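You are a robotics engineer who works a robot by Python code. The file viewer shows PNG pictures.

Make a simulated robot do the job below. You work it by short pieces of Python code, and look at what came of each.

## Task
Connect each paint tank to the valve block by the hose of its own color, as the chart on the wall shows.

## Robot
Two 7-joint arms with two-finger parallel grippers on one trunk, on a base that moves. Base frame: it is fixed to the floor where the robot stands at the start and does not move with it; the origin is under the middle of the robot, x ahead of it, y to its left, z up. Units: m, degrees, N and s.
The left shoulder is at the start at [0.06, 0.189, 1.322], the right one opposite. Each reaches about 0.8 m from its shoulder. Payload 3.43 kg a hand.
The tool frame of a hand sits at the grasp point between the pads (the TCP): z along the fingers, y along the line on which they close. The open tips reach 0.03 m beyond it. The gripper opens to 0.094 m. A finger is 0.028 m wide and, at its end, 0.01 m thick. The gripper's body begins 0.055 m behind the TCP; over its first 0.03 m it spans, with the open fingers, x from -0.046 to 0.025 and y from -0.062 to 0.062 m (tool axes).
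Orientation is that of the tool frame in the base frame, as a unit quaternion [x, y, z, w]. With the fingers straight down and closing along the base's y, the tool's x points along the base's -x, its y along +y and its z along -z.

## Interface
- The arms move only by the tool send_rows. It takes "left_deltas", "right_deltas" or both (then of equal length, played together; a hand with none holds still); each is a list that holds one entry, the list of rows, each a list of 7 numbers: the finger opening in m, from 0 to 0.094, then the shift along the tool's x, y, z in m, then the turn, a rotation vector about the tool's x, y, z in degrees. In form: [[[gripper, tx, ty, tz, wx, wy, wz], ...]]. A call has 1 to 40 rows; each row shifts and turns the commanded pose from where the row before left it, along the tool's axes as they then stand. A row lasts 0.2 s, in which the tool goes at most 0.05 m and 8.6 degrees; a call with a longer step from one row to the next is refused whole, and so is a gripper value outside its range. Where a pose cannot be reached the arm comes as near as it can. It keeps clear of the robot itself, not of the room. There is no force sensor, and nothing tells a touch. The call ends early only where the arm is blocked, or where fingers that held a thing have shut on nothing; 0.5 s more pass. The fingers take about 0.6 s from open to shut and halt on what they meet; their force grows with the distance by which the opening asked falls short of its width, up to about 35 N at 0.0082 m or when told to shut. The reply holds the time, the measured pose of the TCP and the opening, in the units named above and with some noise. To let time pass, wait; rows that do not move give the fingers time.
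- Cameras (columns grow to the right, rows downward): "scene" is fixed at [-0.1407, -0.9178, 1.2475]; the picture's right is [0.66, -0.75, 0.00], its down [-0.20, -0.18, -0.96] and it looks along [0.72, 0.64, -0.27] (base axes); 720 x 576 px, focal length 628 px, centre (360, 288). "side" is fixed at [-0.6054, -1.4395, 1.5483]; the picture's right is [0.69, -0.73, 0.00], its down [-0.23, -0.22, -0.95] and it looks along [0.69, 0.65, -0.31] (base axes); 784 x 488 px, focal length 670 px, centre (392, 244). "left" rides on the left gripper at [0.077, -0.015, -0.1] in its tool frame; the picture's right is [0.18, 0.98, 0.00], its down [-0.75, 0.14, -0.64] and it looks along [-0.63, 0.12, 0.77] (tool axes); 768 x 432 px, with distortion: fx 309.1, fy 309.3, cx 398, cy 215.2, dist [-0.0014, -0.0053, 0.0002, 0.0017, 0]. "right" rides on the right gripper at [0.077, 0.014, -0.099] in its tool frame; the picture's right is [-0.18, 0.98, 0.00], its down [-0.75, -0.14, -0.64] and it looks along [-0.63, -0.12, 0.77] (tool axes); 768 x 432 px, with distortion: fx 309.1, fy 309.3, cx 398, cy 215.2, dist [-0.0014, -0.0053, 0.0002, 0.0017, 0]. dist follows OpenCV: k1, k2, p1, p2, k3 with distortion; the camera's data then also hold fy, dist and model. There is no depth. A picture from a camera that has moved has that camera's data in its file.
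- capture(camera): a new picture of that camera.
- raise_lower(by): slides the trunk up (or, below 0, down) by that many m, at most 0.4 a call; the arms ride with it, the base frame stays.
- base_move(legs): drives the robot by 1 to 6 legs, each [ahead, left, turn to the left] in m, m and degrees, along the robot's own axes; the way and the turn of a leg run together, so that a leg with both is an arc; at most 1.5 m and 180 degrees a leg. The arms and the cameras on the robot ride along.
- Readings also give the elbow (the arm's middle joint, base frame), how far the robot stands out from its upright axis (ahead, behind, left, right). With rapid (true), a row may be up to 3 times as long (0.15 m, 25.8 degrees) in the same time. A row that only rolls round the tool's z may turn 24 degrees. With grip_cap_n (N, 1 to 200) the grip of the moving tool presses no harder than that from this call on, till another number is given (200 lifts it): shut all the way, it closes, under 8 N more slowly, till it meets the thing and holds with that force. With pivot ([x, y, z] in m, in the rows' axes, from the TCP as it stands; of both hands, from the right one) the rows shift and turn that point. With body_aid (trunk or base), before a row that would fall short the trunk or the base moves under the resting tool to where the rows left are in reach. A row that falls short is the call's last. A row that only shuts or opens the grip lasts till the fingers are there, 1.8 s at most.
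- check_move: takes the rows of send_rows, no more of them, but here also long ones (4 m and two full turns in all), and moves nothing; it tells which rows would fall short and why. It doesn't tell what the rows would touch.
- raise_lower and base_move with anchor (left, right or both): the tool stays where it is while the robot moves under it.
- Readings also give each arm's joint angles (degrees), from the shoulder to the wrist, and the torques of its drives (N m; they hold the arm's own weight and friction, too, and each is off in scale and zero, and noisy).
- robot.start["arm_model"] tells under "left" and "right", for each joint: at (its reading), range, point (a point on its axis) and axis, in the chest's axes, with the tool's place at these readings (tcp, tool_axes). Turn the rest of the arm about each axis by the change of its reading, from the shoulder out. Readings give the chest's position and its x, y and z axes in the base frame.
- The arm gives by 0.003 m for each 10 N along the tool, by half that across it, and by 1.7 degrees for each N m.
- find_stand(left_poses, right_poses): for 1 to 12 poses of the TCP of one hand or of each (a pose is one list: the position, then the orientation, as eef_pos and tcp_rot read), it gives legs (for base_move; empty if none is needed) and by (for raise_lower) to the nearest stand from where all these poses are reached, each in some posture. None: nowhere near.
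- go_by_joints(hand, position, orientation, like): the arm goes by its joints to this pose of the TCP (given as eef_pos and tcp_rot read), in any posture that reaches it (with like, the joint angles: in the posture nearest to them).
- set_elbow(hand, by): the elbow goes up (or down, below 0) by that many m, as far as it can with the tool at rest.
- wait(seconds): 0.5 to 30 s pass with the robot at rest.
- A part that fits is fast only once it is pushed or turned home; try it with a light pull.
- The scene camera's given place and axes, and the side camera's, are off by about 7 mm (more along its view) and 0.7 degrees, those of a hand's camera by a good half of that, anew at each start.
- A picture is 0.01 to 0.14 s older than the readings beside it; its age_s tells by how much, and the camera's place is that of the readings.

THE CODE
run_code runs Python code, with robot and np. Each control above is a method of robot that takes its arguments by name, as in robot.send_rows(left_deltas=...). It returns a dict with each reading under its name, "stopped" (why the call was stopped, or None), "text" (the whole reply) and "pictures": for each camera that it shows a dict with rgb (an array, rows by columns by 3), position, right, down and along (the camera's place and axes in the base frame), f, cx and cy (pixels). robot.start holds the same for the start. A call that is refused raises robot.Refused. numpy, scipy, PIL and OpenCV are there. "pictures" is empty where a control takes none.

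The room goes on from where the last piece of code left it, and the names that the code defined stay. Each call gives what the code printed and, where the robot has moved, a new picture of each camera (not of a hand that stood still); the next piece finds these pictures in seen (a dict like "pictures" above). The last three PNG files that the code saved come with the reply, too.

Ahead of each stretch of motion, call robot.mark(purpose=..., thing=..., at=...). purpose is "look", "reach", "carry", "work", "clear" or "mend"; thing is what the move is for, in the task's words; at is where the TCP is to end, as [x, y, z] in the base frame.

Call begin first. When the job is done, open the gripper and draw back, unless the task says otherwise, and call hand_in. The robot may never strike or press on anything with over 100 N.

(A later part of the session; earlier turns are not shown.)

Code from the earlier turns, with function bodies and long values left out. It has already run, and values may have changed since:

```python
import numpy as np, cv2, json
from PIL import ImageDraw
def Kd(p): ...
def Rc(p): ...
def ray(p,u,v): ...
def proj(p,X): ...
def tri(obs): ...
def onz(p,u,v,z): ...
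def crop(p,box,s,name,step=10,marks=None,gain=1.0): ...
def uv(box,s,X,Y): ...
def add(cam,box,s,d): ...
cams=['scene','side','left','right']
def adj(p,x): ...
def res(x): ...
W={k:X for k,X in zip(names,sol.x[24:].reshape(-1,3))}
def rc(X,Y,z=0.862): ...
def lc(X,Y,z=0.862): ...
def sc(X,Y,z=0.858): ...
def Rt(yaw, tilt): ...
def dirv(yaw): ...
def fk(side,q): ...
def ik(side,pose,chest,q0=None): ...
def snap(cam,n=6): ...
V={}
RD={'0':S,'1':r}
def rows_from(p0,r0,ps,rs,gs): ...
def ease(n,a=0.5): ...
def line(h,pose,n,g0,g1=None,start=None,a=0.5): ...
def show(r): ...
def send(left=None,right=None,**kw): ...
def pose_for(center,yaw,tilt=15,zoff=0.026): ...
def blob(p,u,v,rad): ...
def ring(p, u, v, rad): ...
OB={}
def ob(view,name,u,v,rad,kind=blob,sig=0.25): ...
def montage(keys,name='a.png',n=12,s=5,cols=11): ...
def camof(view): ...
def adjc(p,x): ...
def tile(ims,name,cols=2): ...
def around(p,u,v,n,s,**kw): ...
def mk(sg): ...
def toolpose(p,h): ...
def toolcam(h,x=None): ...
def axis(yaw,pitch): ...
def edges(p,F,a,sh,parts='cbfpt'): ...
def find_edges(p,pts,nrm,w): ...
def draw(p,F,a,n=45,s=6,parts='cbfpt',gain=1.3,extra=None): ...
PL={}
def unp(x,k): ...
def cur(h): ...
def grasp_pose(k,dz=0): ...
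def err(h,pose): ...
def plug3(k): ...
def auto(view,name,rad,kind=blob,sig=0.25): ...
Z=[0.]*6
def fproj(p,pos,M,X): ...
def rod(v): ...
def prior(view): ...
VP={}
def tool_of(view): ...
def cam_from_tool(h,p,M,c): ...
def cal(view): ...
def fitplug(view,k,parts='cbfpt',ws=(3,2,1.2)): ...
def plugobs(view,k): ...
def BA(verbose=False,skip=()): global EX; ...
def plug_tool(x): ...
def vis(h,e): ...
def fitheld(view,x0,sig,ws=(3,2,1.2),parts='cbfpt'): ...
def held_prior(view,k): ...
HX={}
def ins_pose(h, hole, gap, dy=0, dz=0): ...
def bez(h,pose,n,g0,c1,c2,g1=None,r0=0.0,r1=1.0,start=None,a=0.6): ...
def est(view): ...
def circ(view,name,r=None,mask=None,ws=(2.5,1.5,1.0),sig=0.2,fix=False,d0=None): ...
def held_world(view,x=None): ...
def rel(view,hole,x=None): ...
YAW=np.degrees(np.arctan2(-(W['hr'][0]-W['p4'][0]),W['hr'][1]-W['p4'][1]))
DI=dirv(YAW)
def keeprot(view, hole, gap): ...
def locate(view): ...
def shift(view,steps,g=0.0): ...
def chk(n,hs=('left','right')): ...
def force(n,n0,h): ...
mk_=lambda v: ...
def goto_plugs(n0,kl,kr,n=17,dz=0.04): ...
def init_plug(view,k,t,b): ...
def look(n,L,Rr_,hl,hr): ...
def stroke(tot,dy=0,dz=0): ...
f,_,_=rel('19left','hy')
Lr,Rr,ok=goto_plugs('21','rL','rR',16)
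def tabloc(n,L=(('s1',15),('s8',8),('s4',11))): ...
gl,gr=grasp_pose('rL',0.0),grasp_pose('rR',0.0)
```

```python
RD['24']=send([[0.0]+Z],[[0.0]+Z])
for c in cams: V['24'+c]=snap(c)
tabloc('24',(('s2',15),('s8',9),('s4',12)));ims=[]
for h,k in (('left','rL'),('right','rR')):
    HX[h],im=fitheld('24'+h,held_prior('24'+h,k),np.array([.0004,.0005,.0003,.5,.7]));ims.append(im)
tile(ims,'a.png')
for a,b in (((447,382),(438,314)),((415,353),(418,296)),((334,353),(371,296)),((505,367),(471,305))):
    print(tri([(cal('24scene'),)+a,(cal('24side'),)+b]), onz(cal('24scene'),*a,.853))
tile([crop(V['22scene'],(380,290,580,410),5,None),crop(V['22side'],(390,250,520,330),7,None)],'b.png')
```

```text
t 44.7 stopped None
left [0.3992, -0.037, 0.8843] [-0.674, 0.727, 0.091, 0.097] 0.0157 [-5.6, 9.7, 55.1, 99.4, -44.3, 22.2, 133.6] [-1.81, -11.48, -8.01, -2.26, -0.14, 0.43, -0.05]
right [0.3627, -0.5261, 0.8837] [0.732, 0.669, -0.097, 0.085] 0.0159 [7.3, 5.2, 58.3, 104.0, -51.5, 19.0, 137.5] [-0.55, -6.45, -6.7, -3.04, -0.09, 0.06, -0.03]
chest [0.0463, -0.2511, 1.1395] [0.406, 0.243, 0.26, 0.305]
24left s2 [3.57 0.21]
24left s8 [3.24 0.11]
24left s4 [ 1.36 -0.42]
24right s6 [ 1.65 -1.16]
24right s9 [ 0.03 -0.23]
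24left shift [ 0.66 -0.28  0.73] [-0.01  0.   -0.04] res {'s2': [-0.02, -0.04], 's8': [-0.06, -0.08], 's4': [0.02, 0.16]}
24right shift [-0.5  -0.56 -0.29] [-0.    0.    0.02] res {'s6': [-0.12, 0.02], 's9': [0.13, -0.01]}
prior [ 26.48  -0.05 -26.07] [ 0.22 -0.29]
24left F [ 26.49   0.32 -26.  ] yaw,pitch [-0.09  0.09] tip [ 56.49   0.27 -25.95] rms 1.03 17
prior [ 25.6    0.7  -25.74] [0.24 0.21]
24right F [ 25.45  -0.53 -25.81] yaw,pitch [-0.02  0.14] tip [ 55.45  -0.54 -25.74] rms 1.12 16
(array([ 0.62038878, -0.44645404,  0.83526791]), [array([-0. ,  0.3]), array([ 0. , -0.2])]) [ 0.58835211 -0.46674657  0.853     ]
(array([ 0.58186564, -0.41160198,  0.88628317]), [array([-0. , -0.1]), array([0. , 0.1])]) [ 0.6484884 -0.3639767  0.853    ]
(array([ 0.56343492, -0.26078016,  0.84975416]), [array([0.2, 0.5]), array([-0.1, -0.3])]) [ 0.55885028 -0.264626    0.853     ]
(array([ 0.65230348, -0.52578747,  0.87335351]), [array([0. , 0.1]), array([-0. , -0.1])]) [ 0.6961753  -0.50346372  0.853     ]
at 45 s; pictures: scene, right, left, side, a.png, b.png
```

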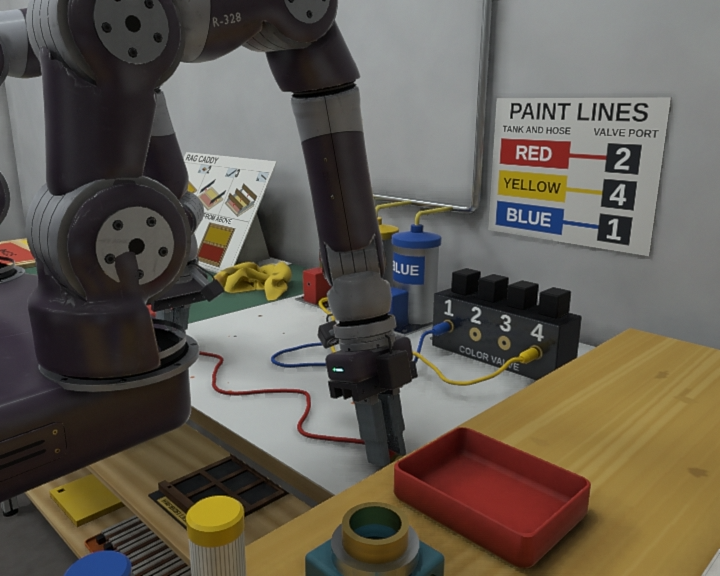

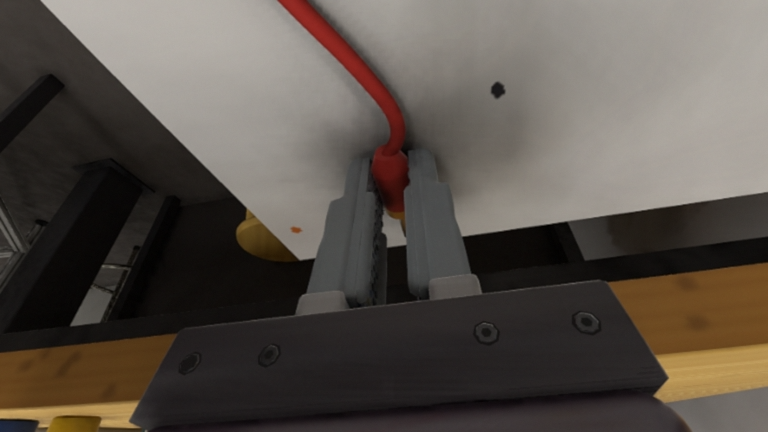

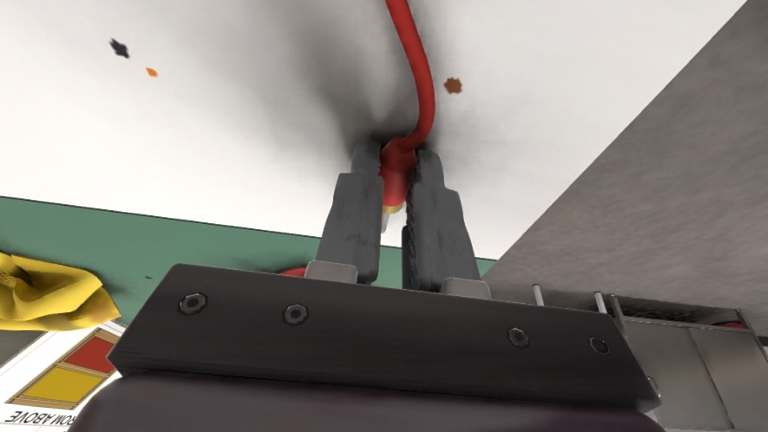

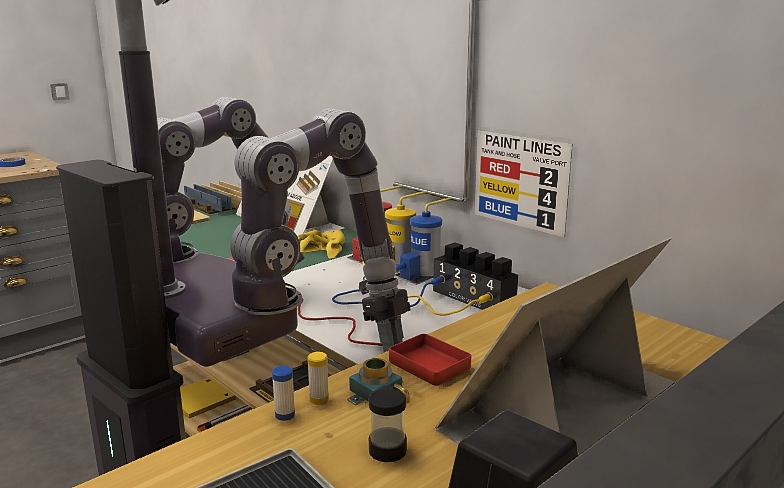

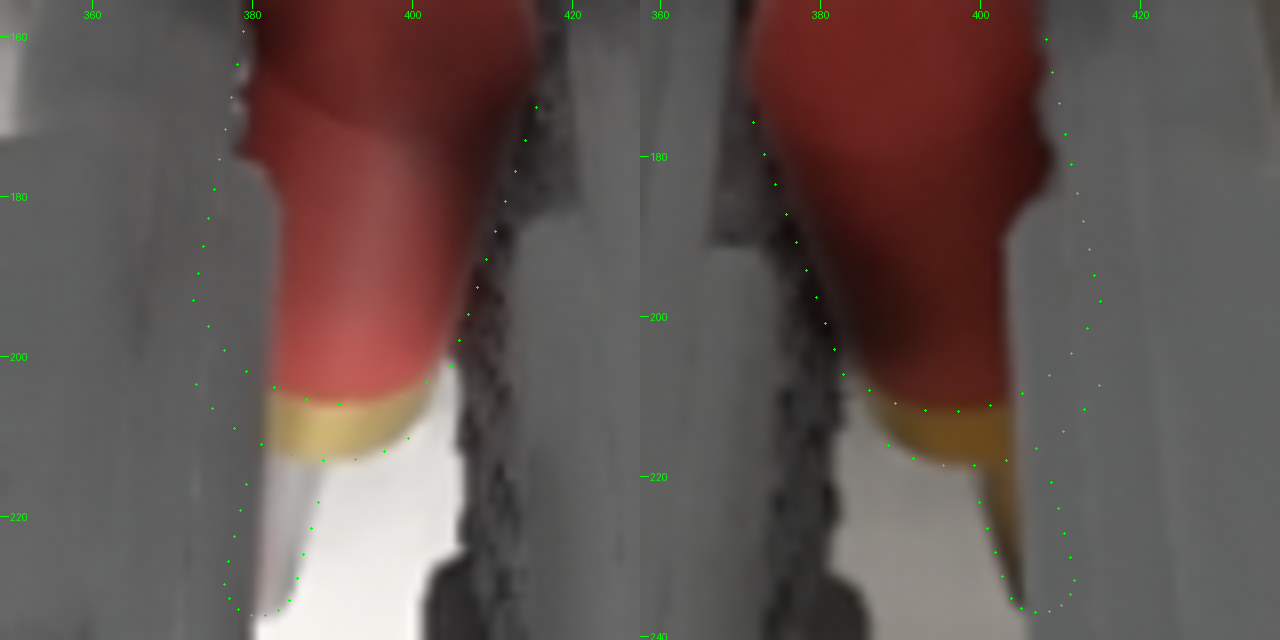

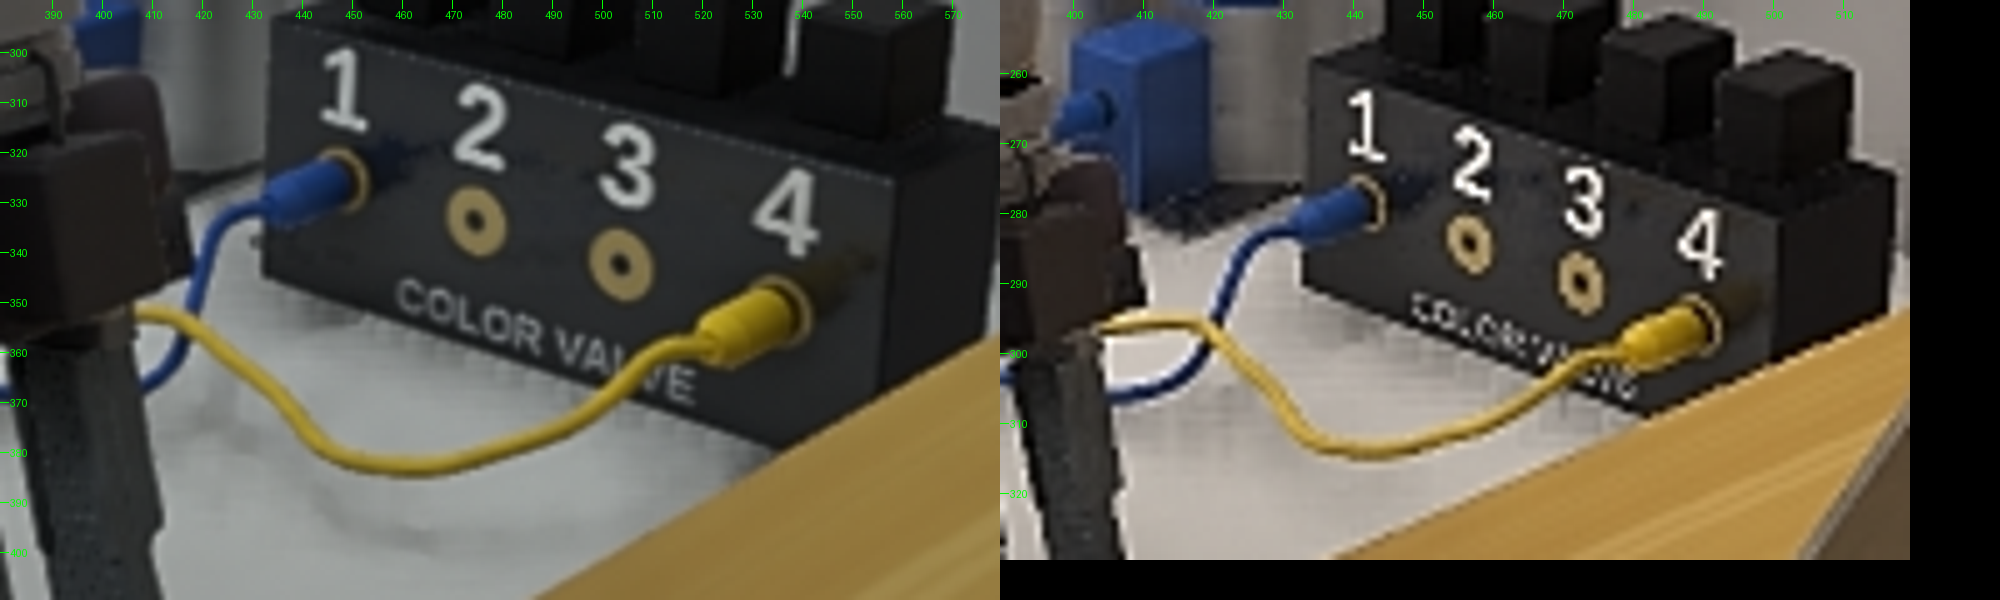

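```python
il,ir=ins_pose('left','hr',0.038),ins_pose('right','p2',0.038)
Lr=bez('left',il,19,0,np.array([0,-.02,.21]),np.array([-.065,0,.1]),r0=.08,r1=.9,start=est('24left'),a=.85);Rr=bez('right',ir,19,0,np.array([0,0.02,.21]),np.array([-.065,0,.1]),r0=.08,r1=.9,start=est('24right'),a=.85)
print([ (np.linalg.norm(np.array(a)[:,4:],axis=1).max(),np.linalg.norm(np.array(a)[:,1:4],axis=1).max()) for a in (Lr,Rr)])
c=robot.check_move(left_deltas=[Lr],right_deltas=[Rr])['text'];print(c)
if c.startswith('every'):
    robot.mark(purpose='carry',thing='red hose: one end to the red tank, one to valve port 2',at=[float(a) for a in ir[:3]])
    RD['25']=send(Lr,Rr)
    o=look('25',['s1','s13'],['p3'],'hr','p2')
    tile(chk('25'),'a.png')
```

```text
[(np.float64(6.596998987280584), np.float64(0.026899967122782944)), (np.float64(6.745510610446265), np.float64(0.028818915948798454))]
every row is in reach
t 49.0 stopped None
left [0.6579, -0.0344, 0.9215] [0.031, 0.991, -0.003, 0.13] 0.0157 [3.7, 48.4, 16.5, 68.8, 3.3, 31.4, -9.7] [-1.72, -19.36, -10.63, -4.55, -0.09, -0.15, -0.06]
right [0.632, -0.4403, 0.9211] [0.031, 0.991, -0.003, 0.13] 0.0156 [-0.4, 45.2, 14.7, 79.2, -2.1, 25.8, 5.6] [-0.27, -12.57, -8.44, -5.72, -0.09, -0.45, -0.03]
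chest [0.0473, -0.252, 1.1405] [0.641, 0.243, 0.269, 0.259]
skip s1
25left s13 [1.26 0.92]
25left shift [-0.44 -0.61 -0.11] [-0.01  0.01 -0.01] res {'s13': [-0.08, -0.07]}
25left hr front [-38.2    1.18  -0.58] tip [-8.2   1.24 -0.59] yaw,pitch [ 0.12 -0.02]
25right p3 [ 0.16  0.06 10.13] 0.59
25right shift [-0.05 -0.08 -0.03] [-0.  0. -0.] res {'p3': [-0.01, -0.0]}
25right p2 front [-37.6    1.67   0.5 ] tip [-7.6   1.75  0.58] yaw,pitch [0.14 0.15]
at 49 s; pictures: scene, right, left, side, a.png
```

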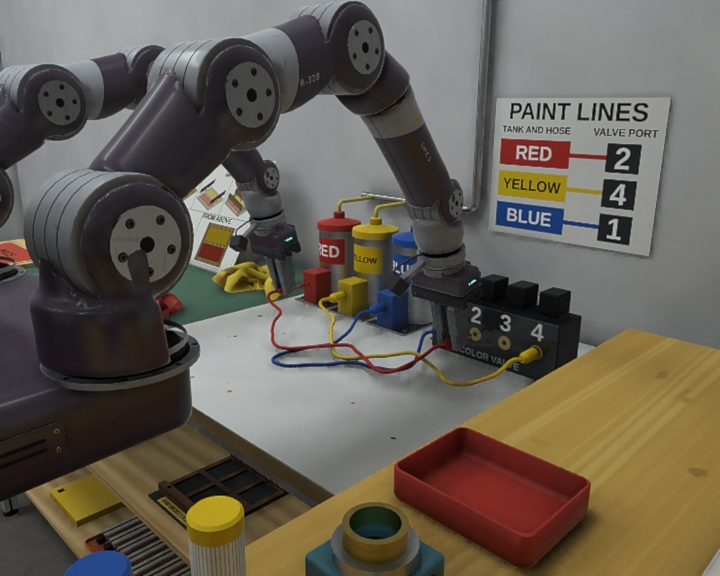

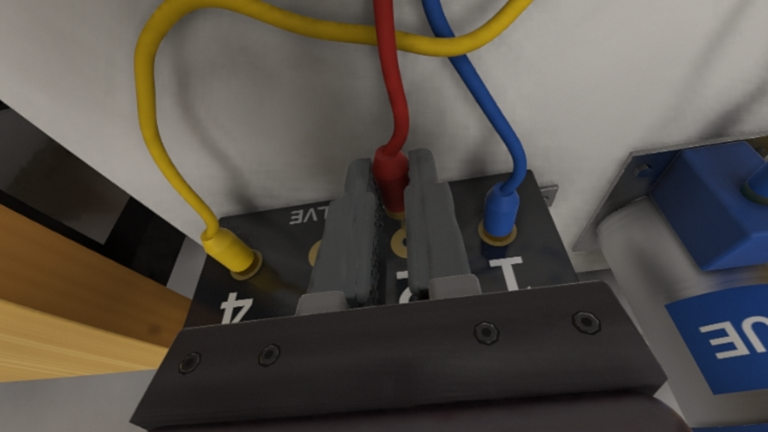

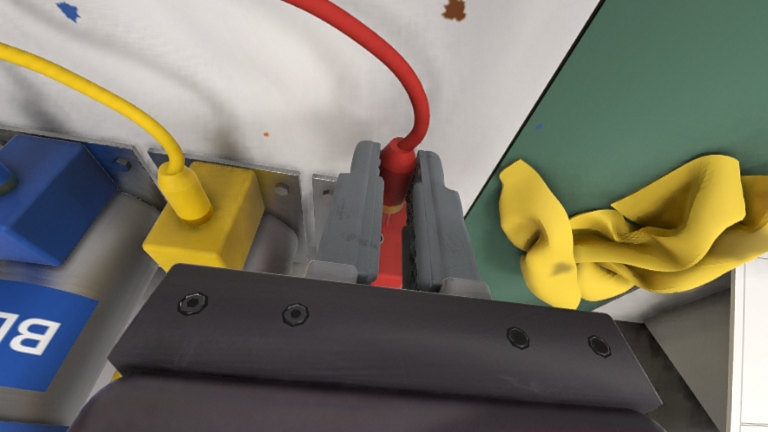

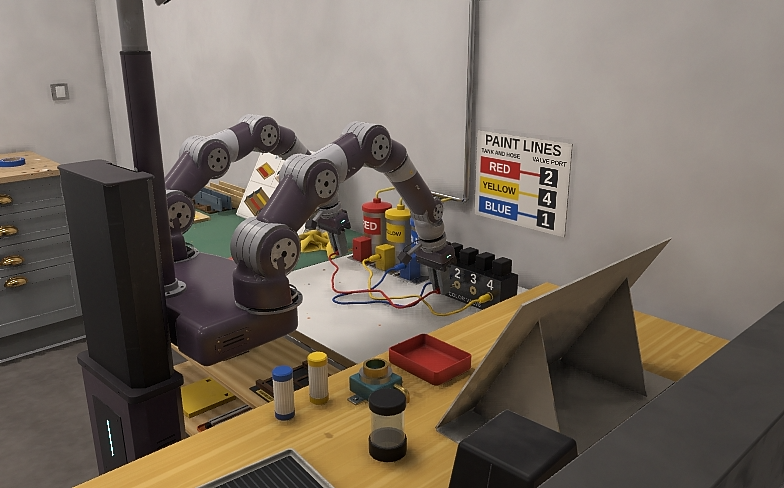

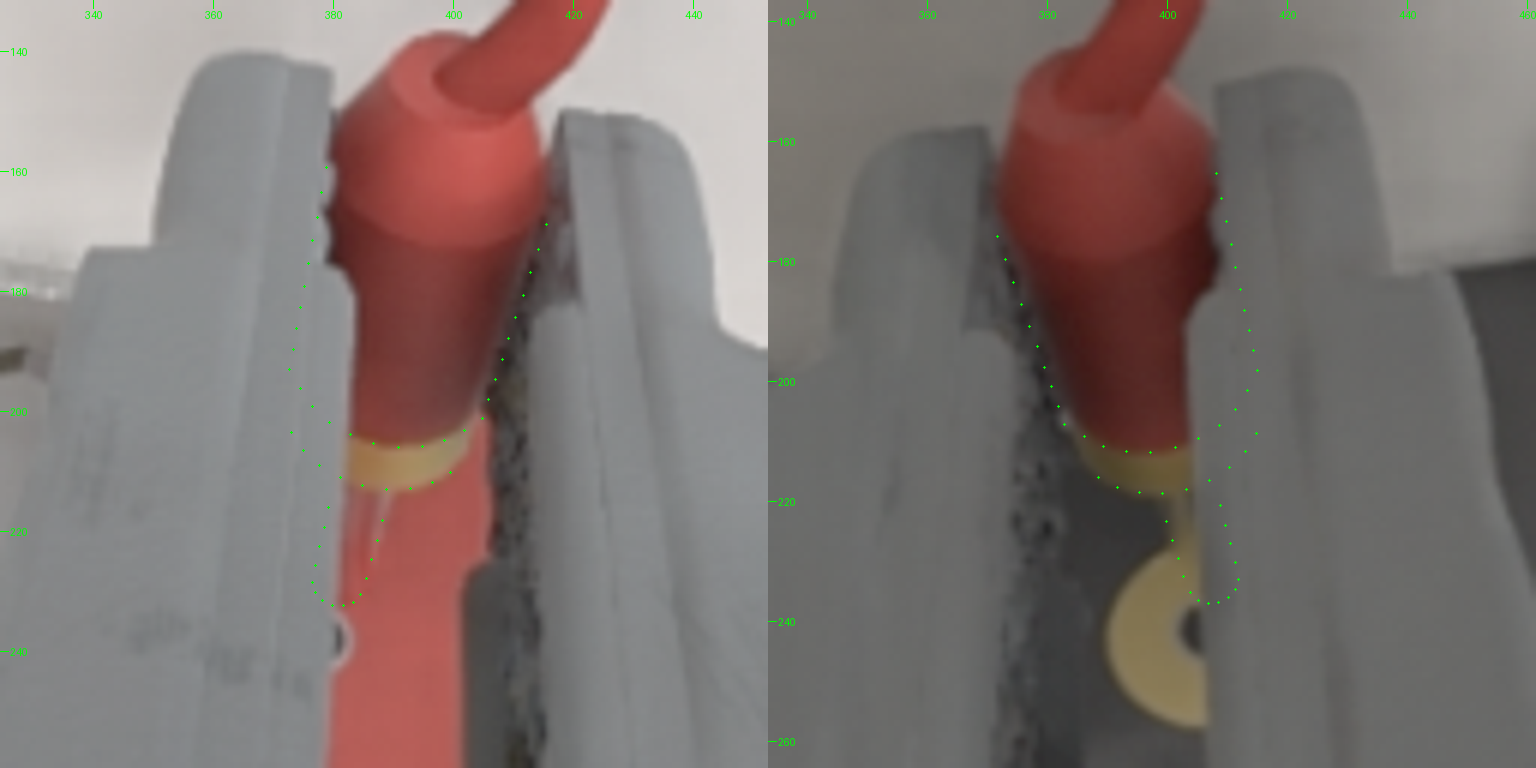

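```python
def lookR(v,p2=True):
    for k in [k for k in OB if k[0]==v]: del OB[k]
    VP.pop(v,None)
    for it in range(2):
        for f in ('p1','p4'):
            c=proj(cal(v),W[f]); d=c-proj(cal(v),W[f]-0.03*DI); d/=np.linalg.norm(d)
            circ(v,f,r=.01108,mask=lambda e:(e-c)@d>2,fix=True,ws=(2,1.2,1) if it==0 else (1,1),sig=.3)
        if p2: circ(v,'p2',r=.01108,mask=lambda e:(e[:,0]<403)&((e[:,1]>238)|(e[:,0]<397)),fix=True)
        locate(v)
    return rel(v,'p2')
lookR('25right')
ob('25left','s7',67.5,11.5,14);locate('25left');rel('25left','hr')
def ringpts(v,names):
    th=np.linspace(0,2*np.pi,12,endpoint=False);return np.vstack([W[n]+(.01108 if n[0]=='p' else .0034)*(np.outer(np.cos(th),dirv(YAW+90))+np.outer(np.sin(th),[0,0,1])) for n in names])
def dots(v,names,box,s):
    im=crop(V[v],box,s,None,gain=1.5,step=20);d=ImageDraw.Draw(im)
    for q in proj(cal(v),ringpts(v,names)):
        X,Y=(q[0]-box[0]+.5)*s,(q[1]-box[1]+.5)*s; d.ellipse([X-1.5,Y-1.5,X+1.5,Y+1.5],fill=(0,255,0))
    return im
tile([dots('25right',['p1','p2','p3','p4'],(220,200,530,290),5),dots('25left',['hr'],(360,215,410,255),11)],'a.png',1)
```

```text
25right p1 [ 0.85  1.03 11.08] 0.1
25right p4 [ 1.68  0.47 11.08] 0.09
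25right p2 [ 1.12  0.7  11.08] 0.08
25right shift [-0.86 -0.49 -0.12] [-0.02  0.01 -0.01] res {'p1': [0.04, -0.23], 'p4': [-0.18, 0.09], 'p2': [-0.02, 0.02]}
25right p1 [-0.06  0.24 11.08] 0.09
25right p4 [ 0.22 -0.05 11.08] 0.07
25right p2 [-0.02  0.   11.08] 0.07
25right shift [-0.9  -0.46 -0.11] [-0.02  0.01 -0.01] res {'p1': [0.02, -0.22], 'p4': [-0.21, 0.07], 'p2': [0.0, 0.02]}
25right p2 front [-38.42   1.22   0.41] tip [-8.42  1.29  0.49] yaw,pitch [0.13 0.14]
25left shift [-0.72 -0.51  0.21] [-0.02  0.02 -0.01] res {'s13': [0.06, -0.07], 's7': [-0.1, 0.02]}
25left hr front [-38.5    1.25  -0.26] tip [-8.5   1.31 -0.27] yaw,pitch [ 0.12 -0.03]
at 49 s; pictures: a.png
```

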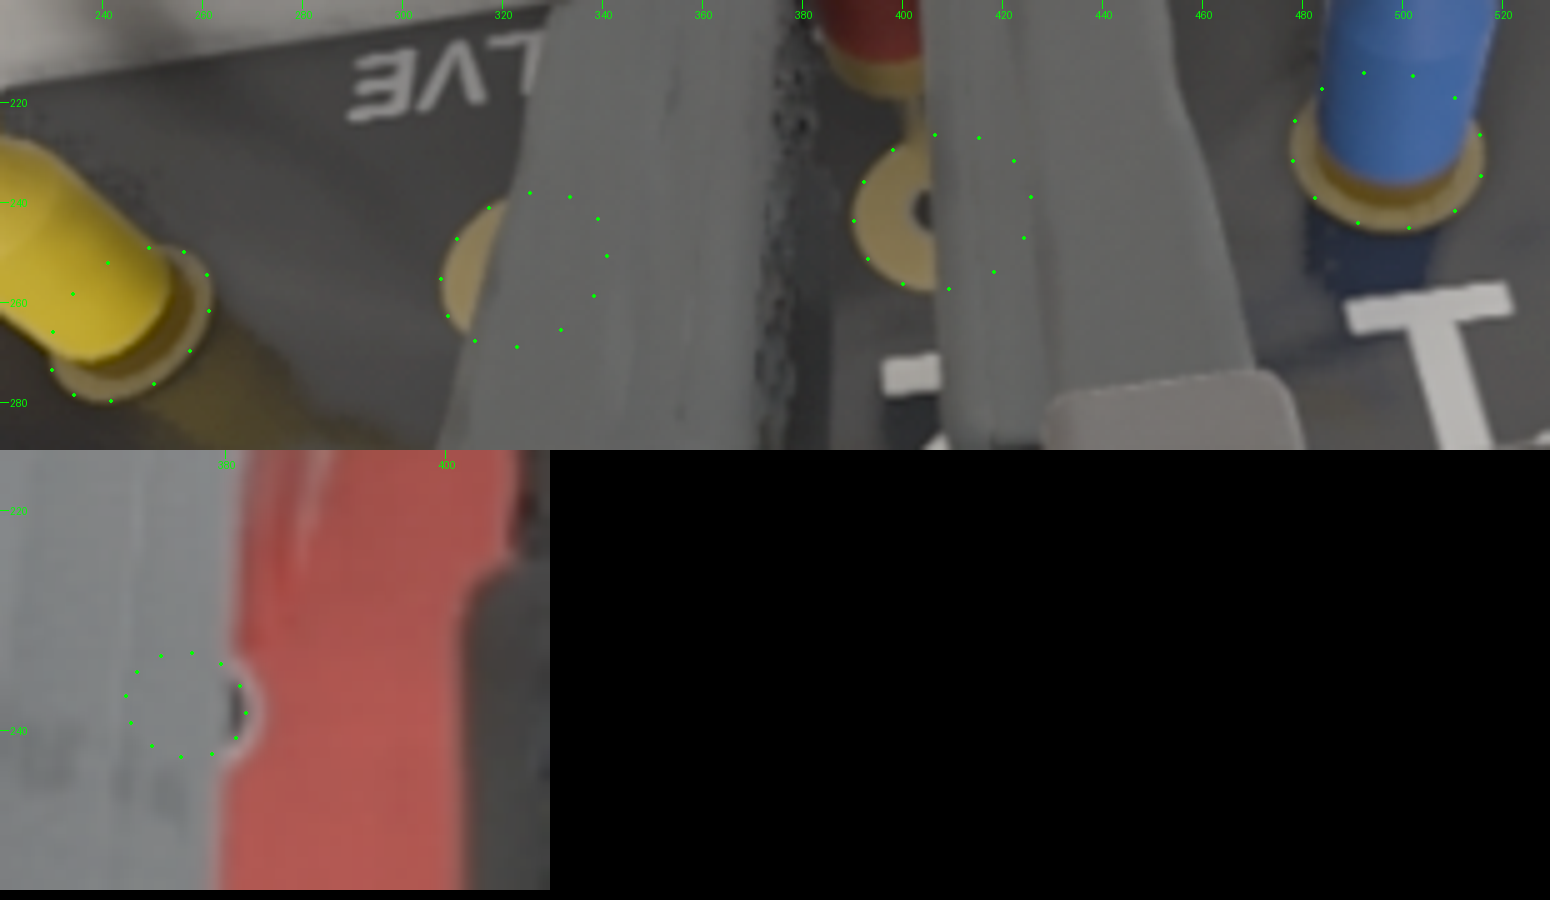

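```python
robot.mark(purpose='work',thing='push the red plugs into the red tank and valve port 2',at=[float(a) for a in ins_pose('right','p2',0)[:3]])
ob('25left','s15',539,127,5);W['s15']=onz(cal('25left'),*OB[('25left','s15')][:2],W['s1'][2])
RD['26']=send(shift('25left',[(3.5,-1.15,.2),(3,0,0),(3,0,0),(2.5,0,0),(2.5,0,0)]),shift('25right',[(3.4,-1.3,-.5),(3,0,0),(3,0,0),(2.5,0,0),(2.5,0,0)]))
o=look('26',['s13','s15'],[],'hr','p2');V['26right']=snap('right');o['right']=lookR('26right')
force('26','25','left');force('26','25','right')
tile(chk('26'),'a.png')
```

```text
t 50.9 stopped None
left [0.6709, -0.0369, 0.9215] [0.03, 0.991, -0.003, 0.129] 0.0157 [3.2, 51.8, 14.4, 64.5, 2.7, 34.3, -8.6] [-2.55, -19.36, -11.01, -4.91, 0.03, -0.12, -0.13]
right [0.6462, -0.444, 0.921] [0.029, 0.991, -0.003, 0.129] 0.0156 [0.0, 48.2, 13.1, 75.2, -1.5, 28.5, 4.6] [0.26, -13.16, -9.23, -6.59, -0.19, -0.47, -0.03]
chest [0.0474, -0.2517, 1.1405] [0.656, 0.243, 0.266, 0.259]
26left s13 [1.1  1.07]
26left s15 [0.96 0.75]
26left shift [-0.28 -0.59 -0.25] [ 0.01  0.01 -0.03] res {'s13': [-0.04, -0.17], 's15': [-0.04, 0.08]}
26left hr front [-23.1   -0.06  -0.18] tip [ 6.9   0.06 -0.23] yaw,pitch [ 0.24 -0.09]
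26right p1 [ 0.05  1.6  11.08] 0.12
26right p4 [ 1.34  1.66 11.08] 0.09
26right p2 [ 0.52  1.57 11.08] 0.27
26right shift [-1.15 -0.03 -0.36] [ 0.02  0.01 -0.02] res {'p1': [0.1, 0.03], 'p4': [-0.18, -0.2], 'p2': [0.0, -0.01]}
26right p1 [-0.09  0.03 11.08] 0.1
26right p4 [ 0.19  0.22 11.08] 0.08
26right p2 [-0.05  0.04 11.08] 0.21
26right shift [-1.17 -0.01 -0.37] [ 0.01  0.01 -0.02] res {'p1': [0.06, 0.01], 'p4': [-0.2, -0.19], 'p2': [0.03, -0.01]}
26right p2 front [-23.56  -0.48  -0.14] tip [ 6.44 -0.29 -0.17] yaw,pitch [ 0.37 -0.06]
left push N [ 1.  -1.4 -0.2] wrist only -0.1
right push N [ 1.2 -1.   0.7] wrist only 0.1
at 51 s; pictures: scene, right, left, side, a.png
```

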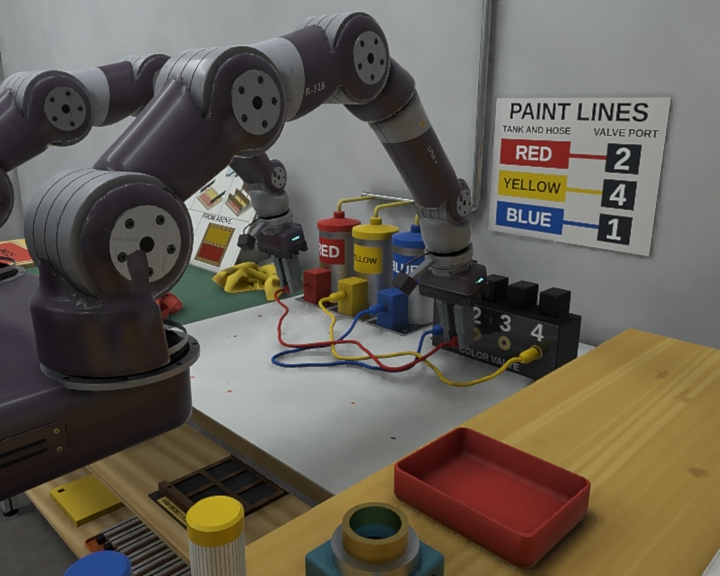

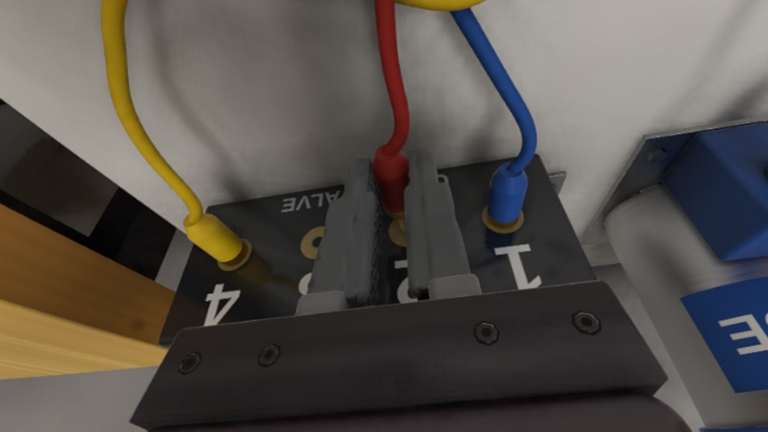

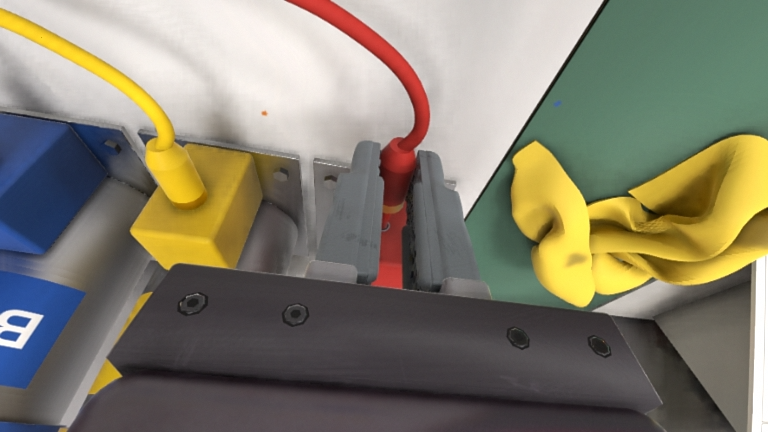

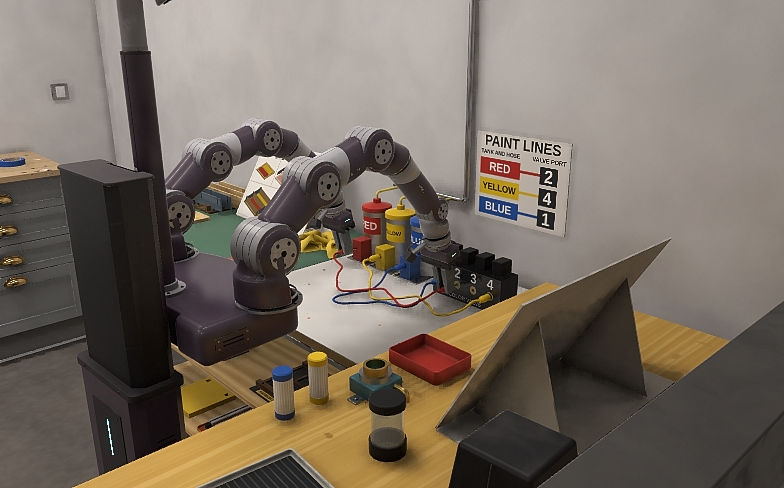

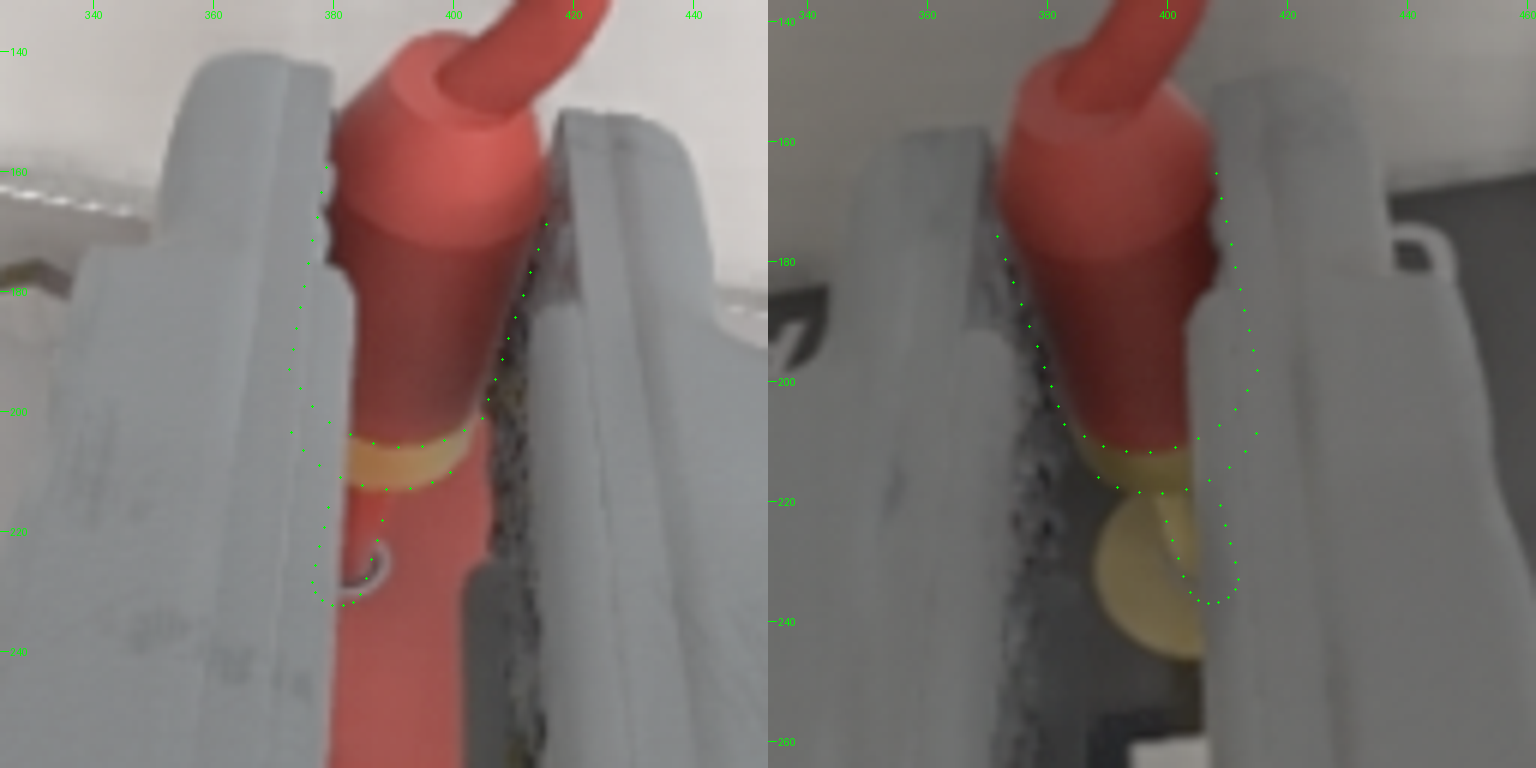

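```python
RD['27']=send(shift('26left',stroke(31.6)),shift('26right',stroke(31.5,dy=.3)))
o=look('27',['s13','s15'],['p3'],'hr','p2')
force('27','25','left');force('27','25','right')
tile(chk('27'),'a.png')
```

```text
t 52.8 stopped None
left [0.6961, -0.0382, 0.9208] [0.032, 0.992, -0.004, 0.12] 0.0157 [2.9, 60.7, 9.1, 53.8, 2.2, 42.7, -7.9] [-4.75, -22.83, -15.82, -10.36, 0.69, -3.6, -0.14]
right [0.6694, -0.4459, 0.9205] [0.032, 0.992, -0.005, 0.123] 0.0156 [0.1, 55.3, 9.3, 65.9, -1.3, 35.6, 4.4] [-0.52, -16.12, -13.31, -13.12, -0.16, -2.64, -0.09]
chest [0.0434, -0.2517, 1.1417] [0.682, 0.243, 0.265, 0.259]
27left s13 [1.33 0.49]
27left s15 [0.17 0.04]
27left shift [-0.27 -0.42  0.39] [ 0.01  0.01 -0.04] res {'s13': [-0.11, -0.14], 's15': [0.05, 0.14]}
27left hr front [ 0.73  0.24 -0.21] tip [30.73  0.25 -0.79] yaw,pitch [ 0.01 -1.11]
27right p3 [ 1.32 -0.08 10.99] 0.1
27right shift [-0.25 -0.58  0.09] [-0.    0.   -0.01] res {'p3': [-0.06, 0.0]}
27right p2 front [ 0.78 -0.72 -0.6 ] tip [30.78 -0.7  -1.  ] yaw,pitch [ 0.05 -0.78]
left push N [17.3 -4.2 -0.9] wrist only 15.5
right push N [16.4  0.2 -0.5] wrist only 9.8
at 53 s; pictures: scene, right, left, side, a.png
```

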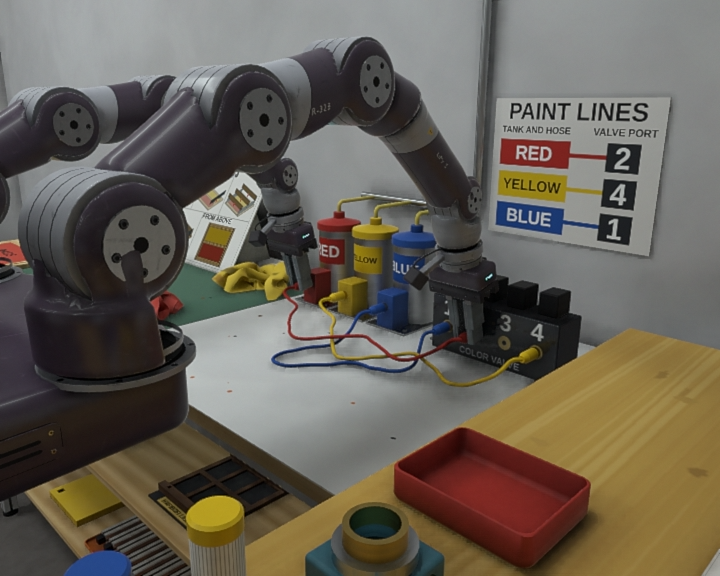

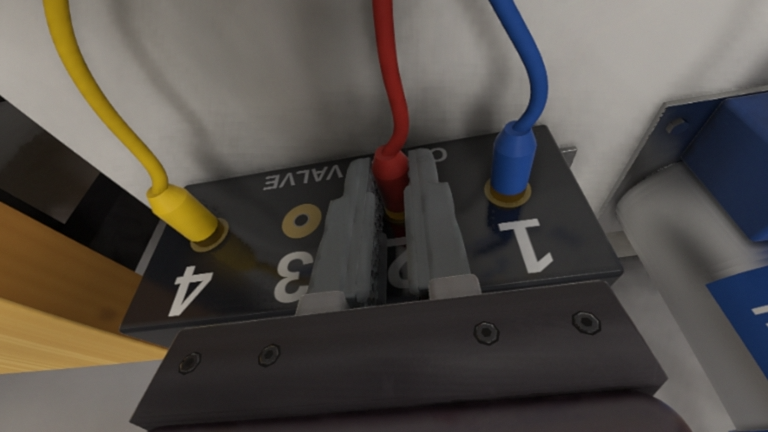

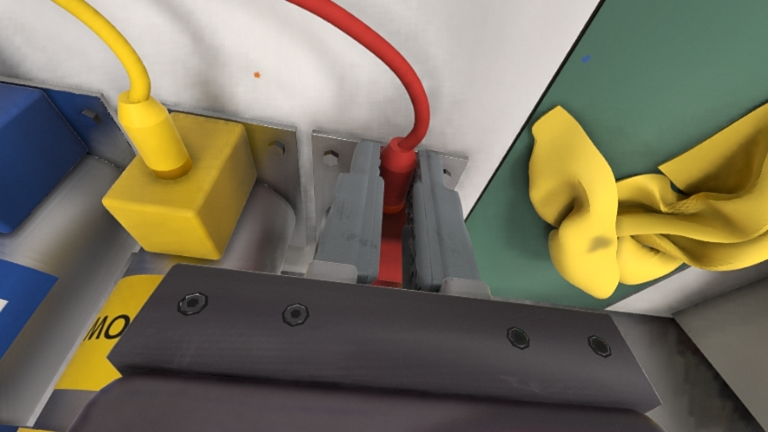

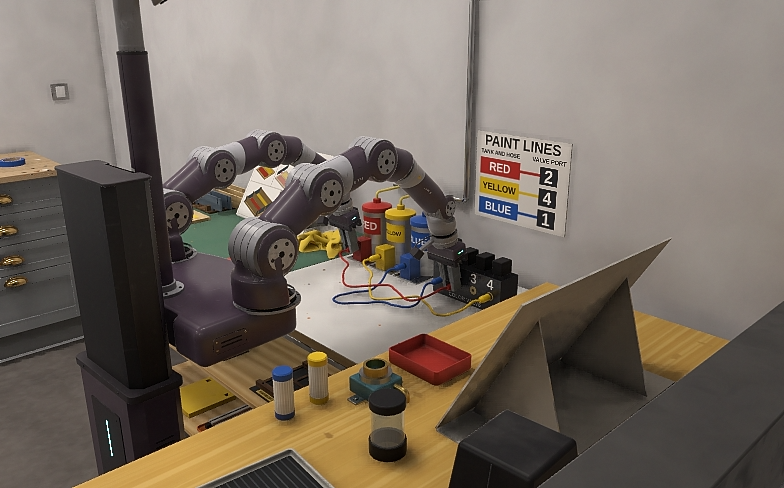

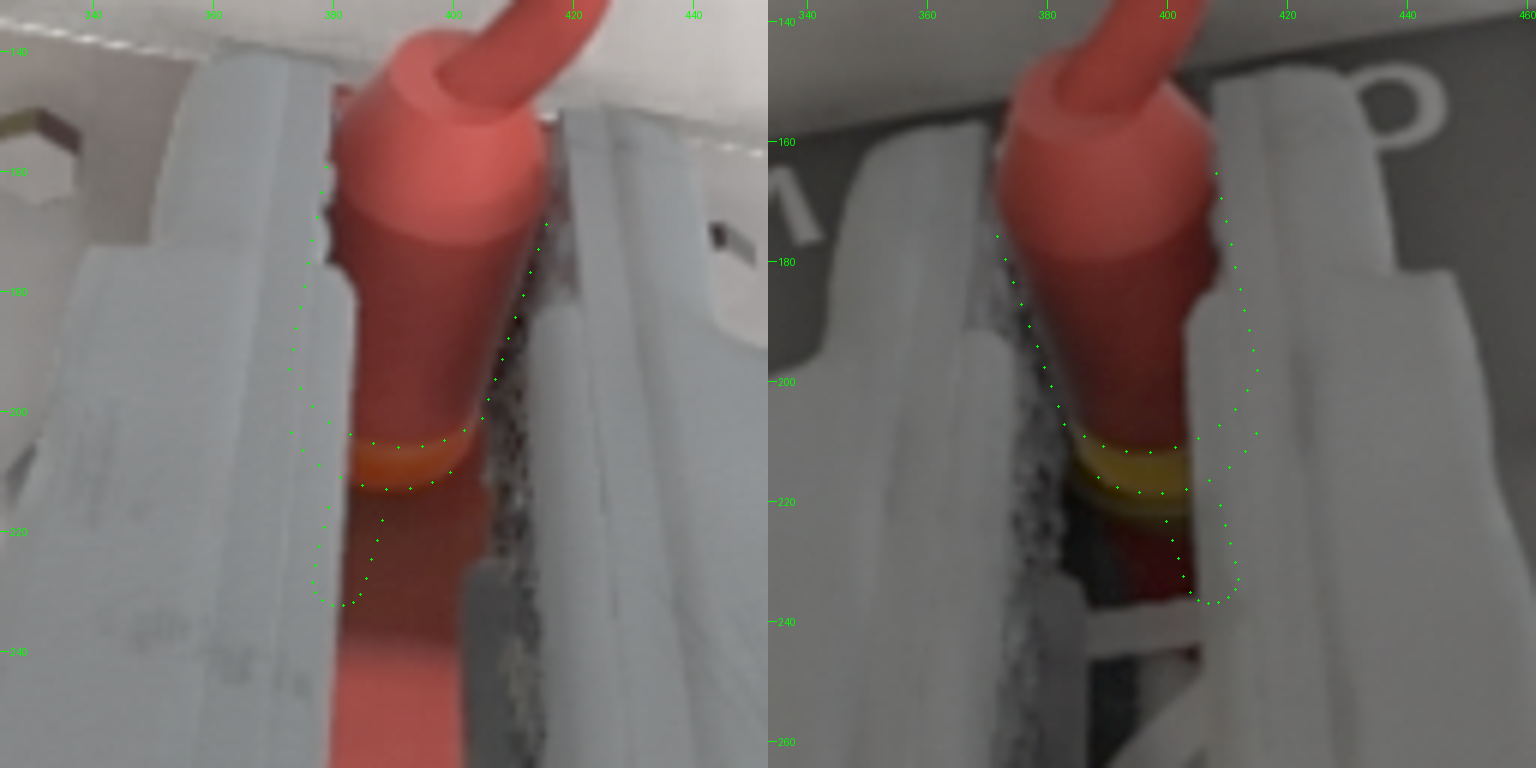

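```python
robot.mark(purpose='work',thing='light pull on the red hose plugs',at=[float(a) for a in ins_pose('right','p2',0)[:3]])
RD['28']=send(shift('27left',[(-4.6,0,0),(-4.2,0,0),(-2.2,0,0)]),shift('27right',[(-4.3,0,0),(-4,0,0),(-2.2,0,0)]))
o=look('28',['s13','s15'],['p3'],'hr','p2')
force('28','25','left');force('28','25','right')
```

```text
t 53.6 stopped None
left [0.695, -0.039, 0.9205] [0.03, 0.991, -0.004, 0.13] 0.0157 [3.0, 57.2, 11.2, 57.7, 2.4, 38.8, -8.1] [-4.46, -19.32, -10.12, -4.25, 0.47, 0.31, -0.18]
right [0.6689, -0.4448, 0.9207] [0.031, 0.991, -0.004, 0.13] 0.0156 [0.1, 52.6, 10.7, 69.1, -1.5, 32.3, 4.6] [-1.68, -13.56, -8.79, -5.55, 0.15, 0.32, -0.14]
chest [0.0505, -0.249, 1.1415] [0.679, 0.243, 0.265, 0.259]
28left s13 [-0.19 -0.97]
28left s15 [-0.76 -1.41]
28left shift [0.2  0.23 0.61] [ 0.02  0.   -0.02] res {'s13': [-0.04, -0.05], 's15': [0.07, 0.12]}
28left hr front [ 0.69  0.14 -0.48] tip [30.69  0.19 -0.45] yaw,pitch [0.1  0.05]
28right p3 [ 0.65  0.91 11.09] 0.13
28right shift [-0.4  -0.19 -0.34] [ 0.    0.   -0.01] res {'p3': [-0.03, -0.05]}
28right p2 front [-0.1  -0.26 -0.18] tip [29.9  -0.19 -0.09] yaw,pitch [0.12 0.18]
left push N [-1.6 -4.5  0.5] wrist only -2.1
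right push N [-3.5  2.4  3.3] wrist only -3.5
at 54 s; pictures: scene, side
```

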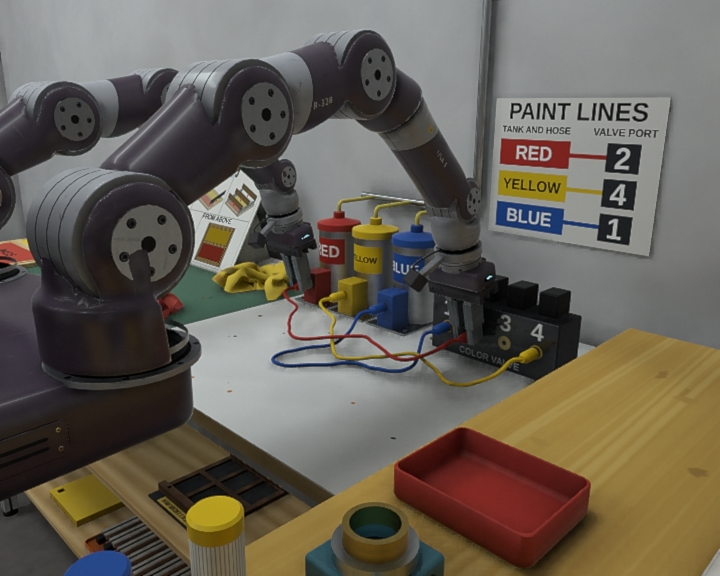

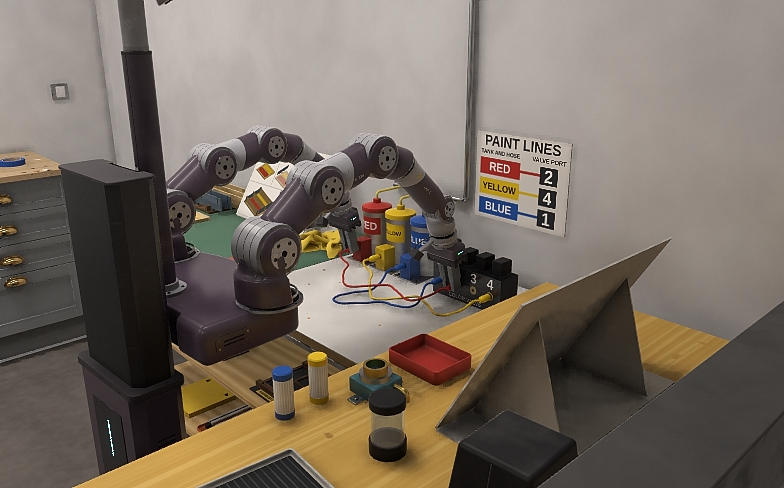

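```python
pl=list(est('28left')[0]+[-0.16,0,0.15])+list(est('28left')[1].as_quat());pr=list(est('28right')[0]+[-0.16,0,0.15])+list(est('28right')[1].as_quat())
robot.mark(purpose='clear',thing='red hose',at=[float(a) for a in pr[:3]])
RD['29']=send([[0.034]+Z],[[0.034]+Z])
assert min(RD['29']['left_opening'],RD['29']['right_opening'])>0.03
rows=[]
for h,p in (('left',pl),('right',pr)):
    a=bez(h,p,9,0.034,np.array([-.025,0,.08]),np.array([.05,0,-.02]))
    for i,g in zip(range(4,9),np.linspace(.05,.094,5)): a[i][0]=float(g)
    rows.append(a)
RD['30']=send(*rows)
for c in cams: V['30'+c]=snap(c)
crop(V['30scene'],(260,200,600,400),4,'a.png',step=0,gain=1.2)
tile([draw(cal('30'+h),W[k],DI,n=28,s=8,parts='cbf',gain=1.5) for h,k in (('left','hr'),('left','hy'),('left','hb'),('right','p1'),('right','p2'),('right','p4'))],'b.png',3)
```

```text
t 54.6 stopped None
left [0.6917, -0.0403, 0.9222] [0.03, 0.991, -0.004, 0.129] 0.0336 [2.8, 57.1, 11.4, 58.0, 2.4, 38.6, -7.9] [-1.85, -20.18, -10.93, -4.79, -0.03, -0.13, -0.09]
right [0.6657, -0.4464, 0.9213] [0.031, 0.991, -0.004, 0.13] 0.0335 [0.0, 52.2, 10.9, 69.6, -1.7, 32.1, 4.9] [-0.5, -13.29, -8.77, -6.14, 0.0, -0.42, -0.04]
chest [0.0478, -0.2511, 1.1417] [0.677, 0.243, 0.263, 0.259]
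t 56.9 stopped None
left [0.535, -0.0378, 1.0723] [0.032, 0.99, -0.005, 0.134] 0.0937 [4.4, 11.6, 19.4, 98.2, 3.7, 35.6, -10.7] [-2.0, -12.57, -9.51, -5.07, -0.11, -0.01, -0.02]
right [0.5101, -0.445, 1.0684] [0.032, 0.991, -0.003, 0.129] 0.0937 [0.2, 10.1, 15.7, 106.7, -1.4, 32.5, 4.5] [-0.85, -7.4, -7.37, -6.29, -0.09, -0.31, 0.02]
chest [0.0465, -0.2513, 1.1411] [0.519, 0.243, 0.278, 0.259]
at 57 s; pictures: scene, right, left, side, a.png, b.png
```

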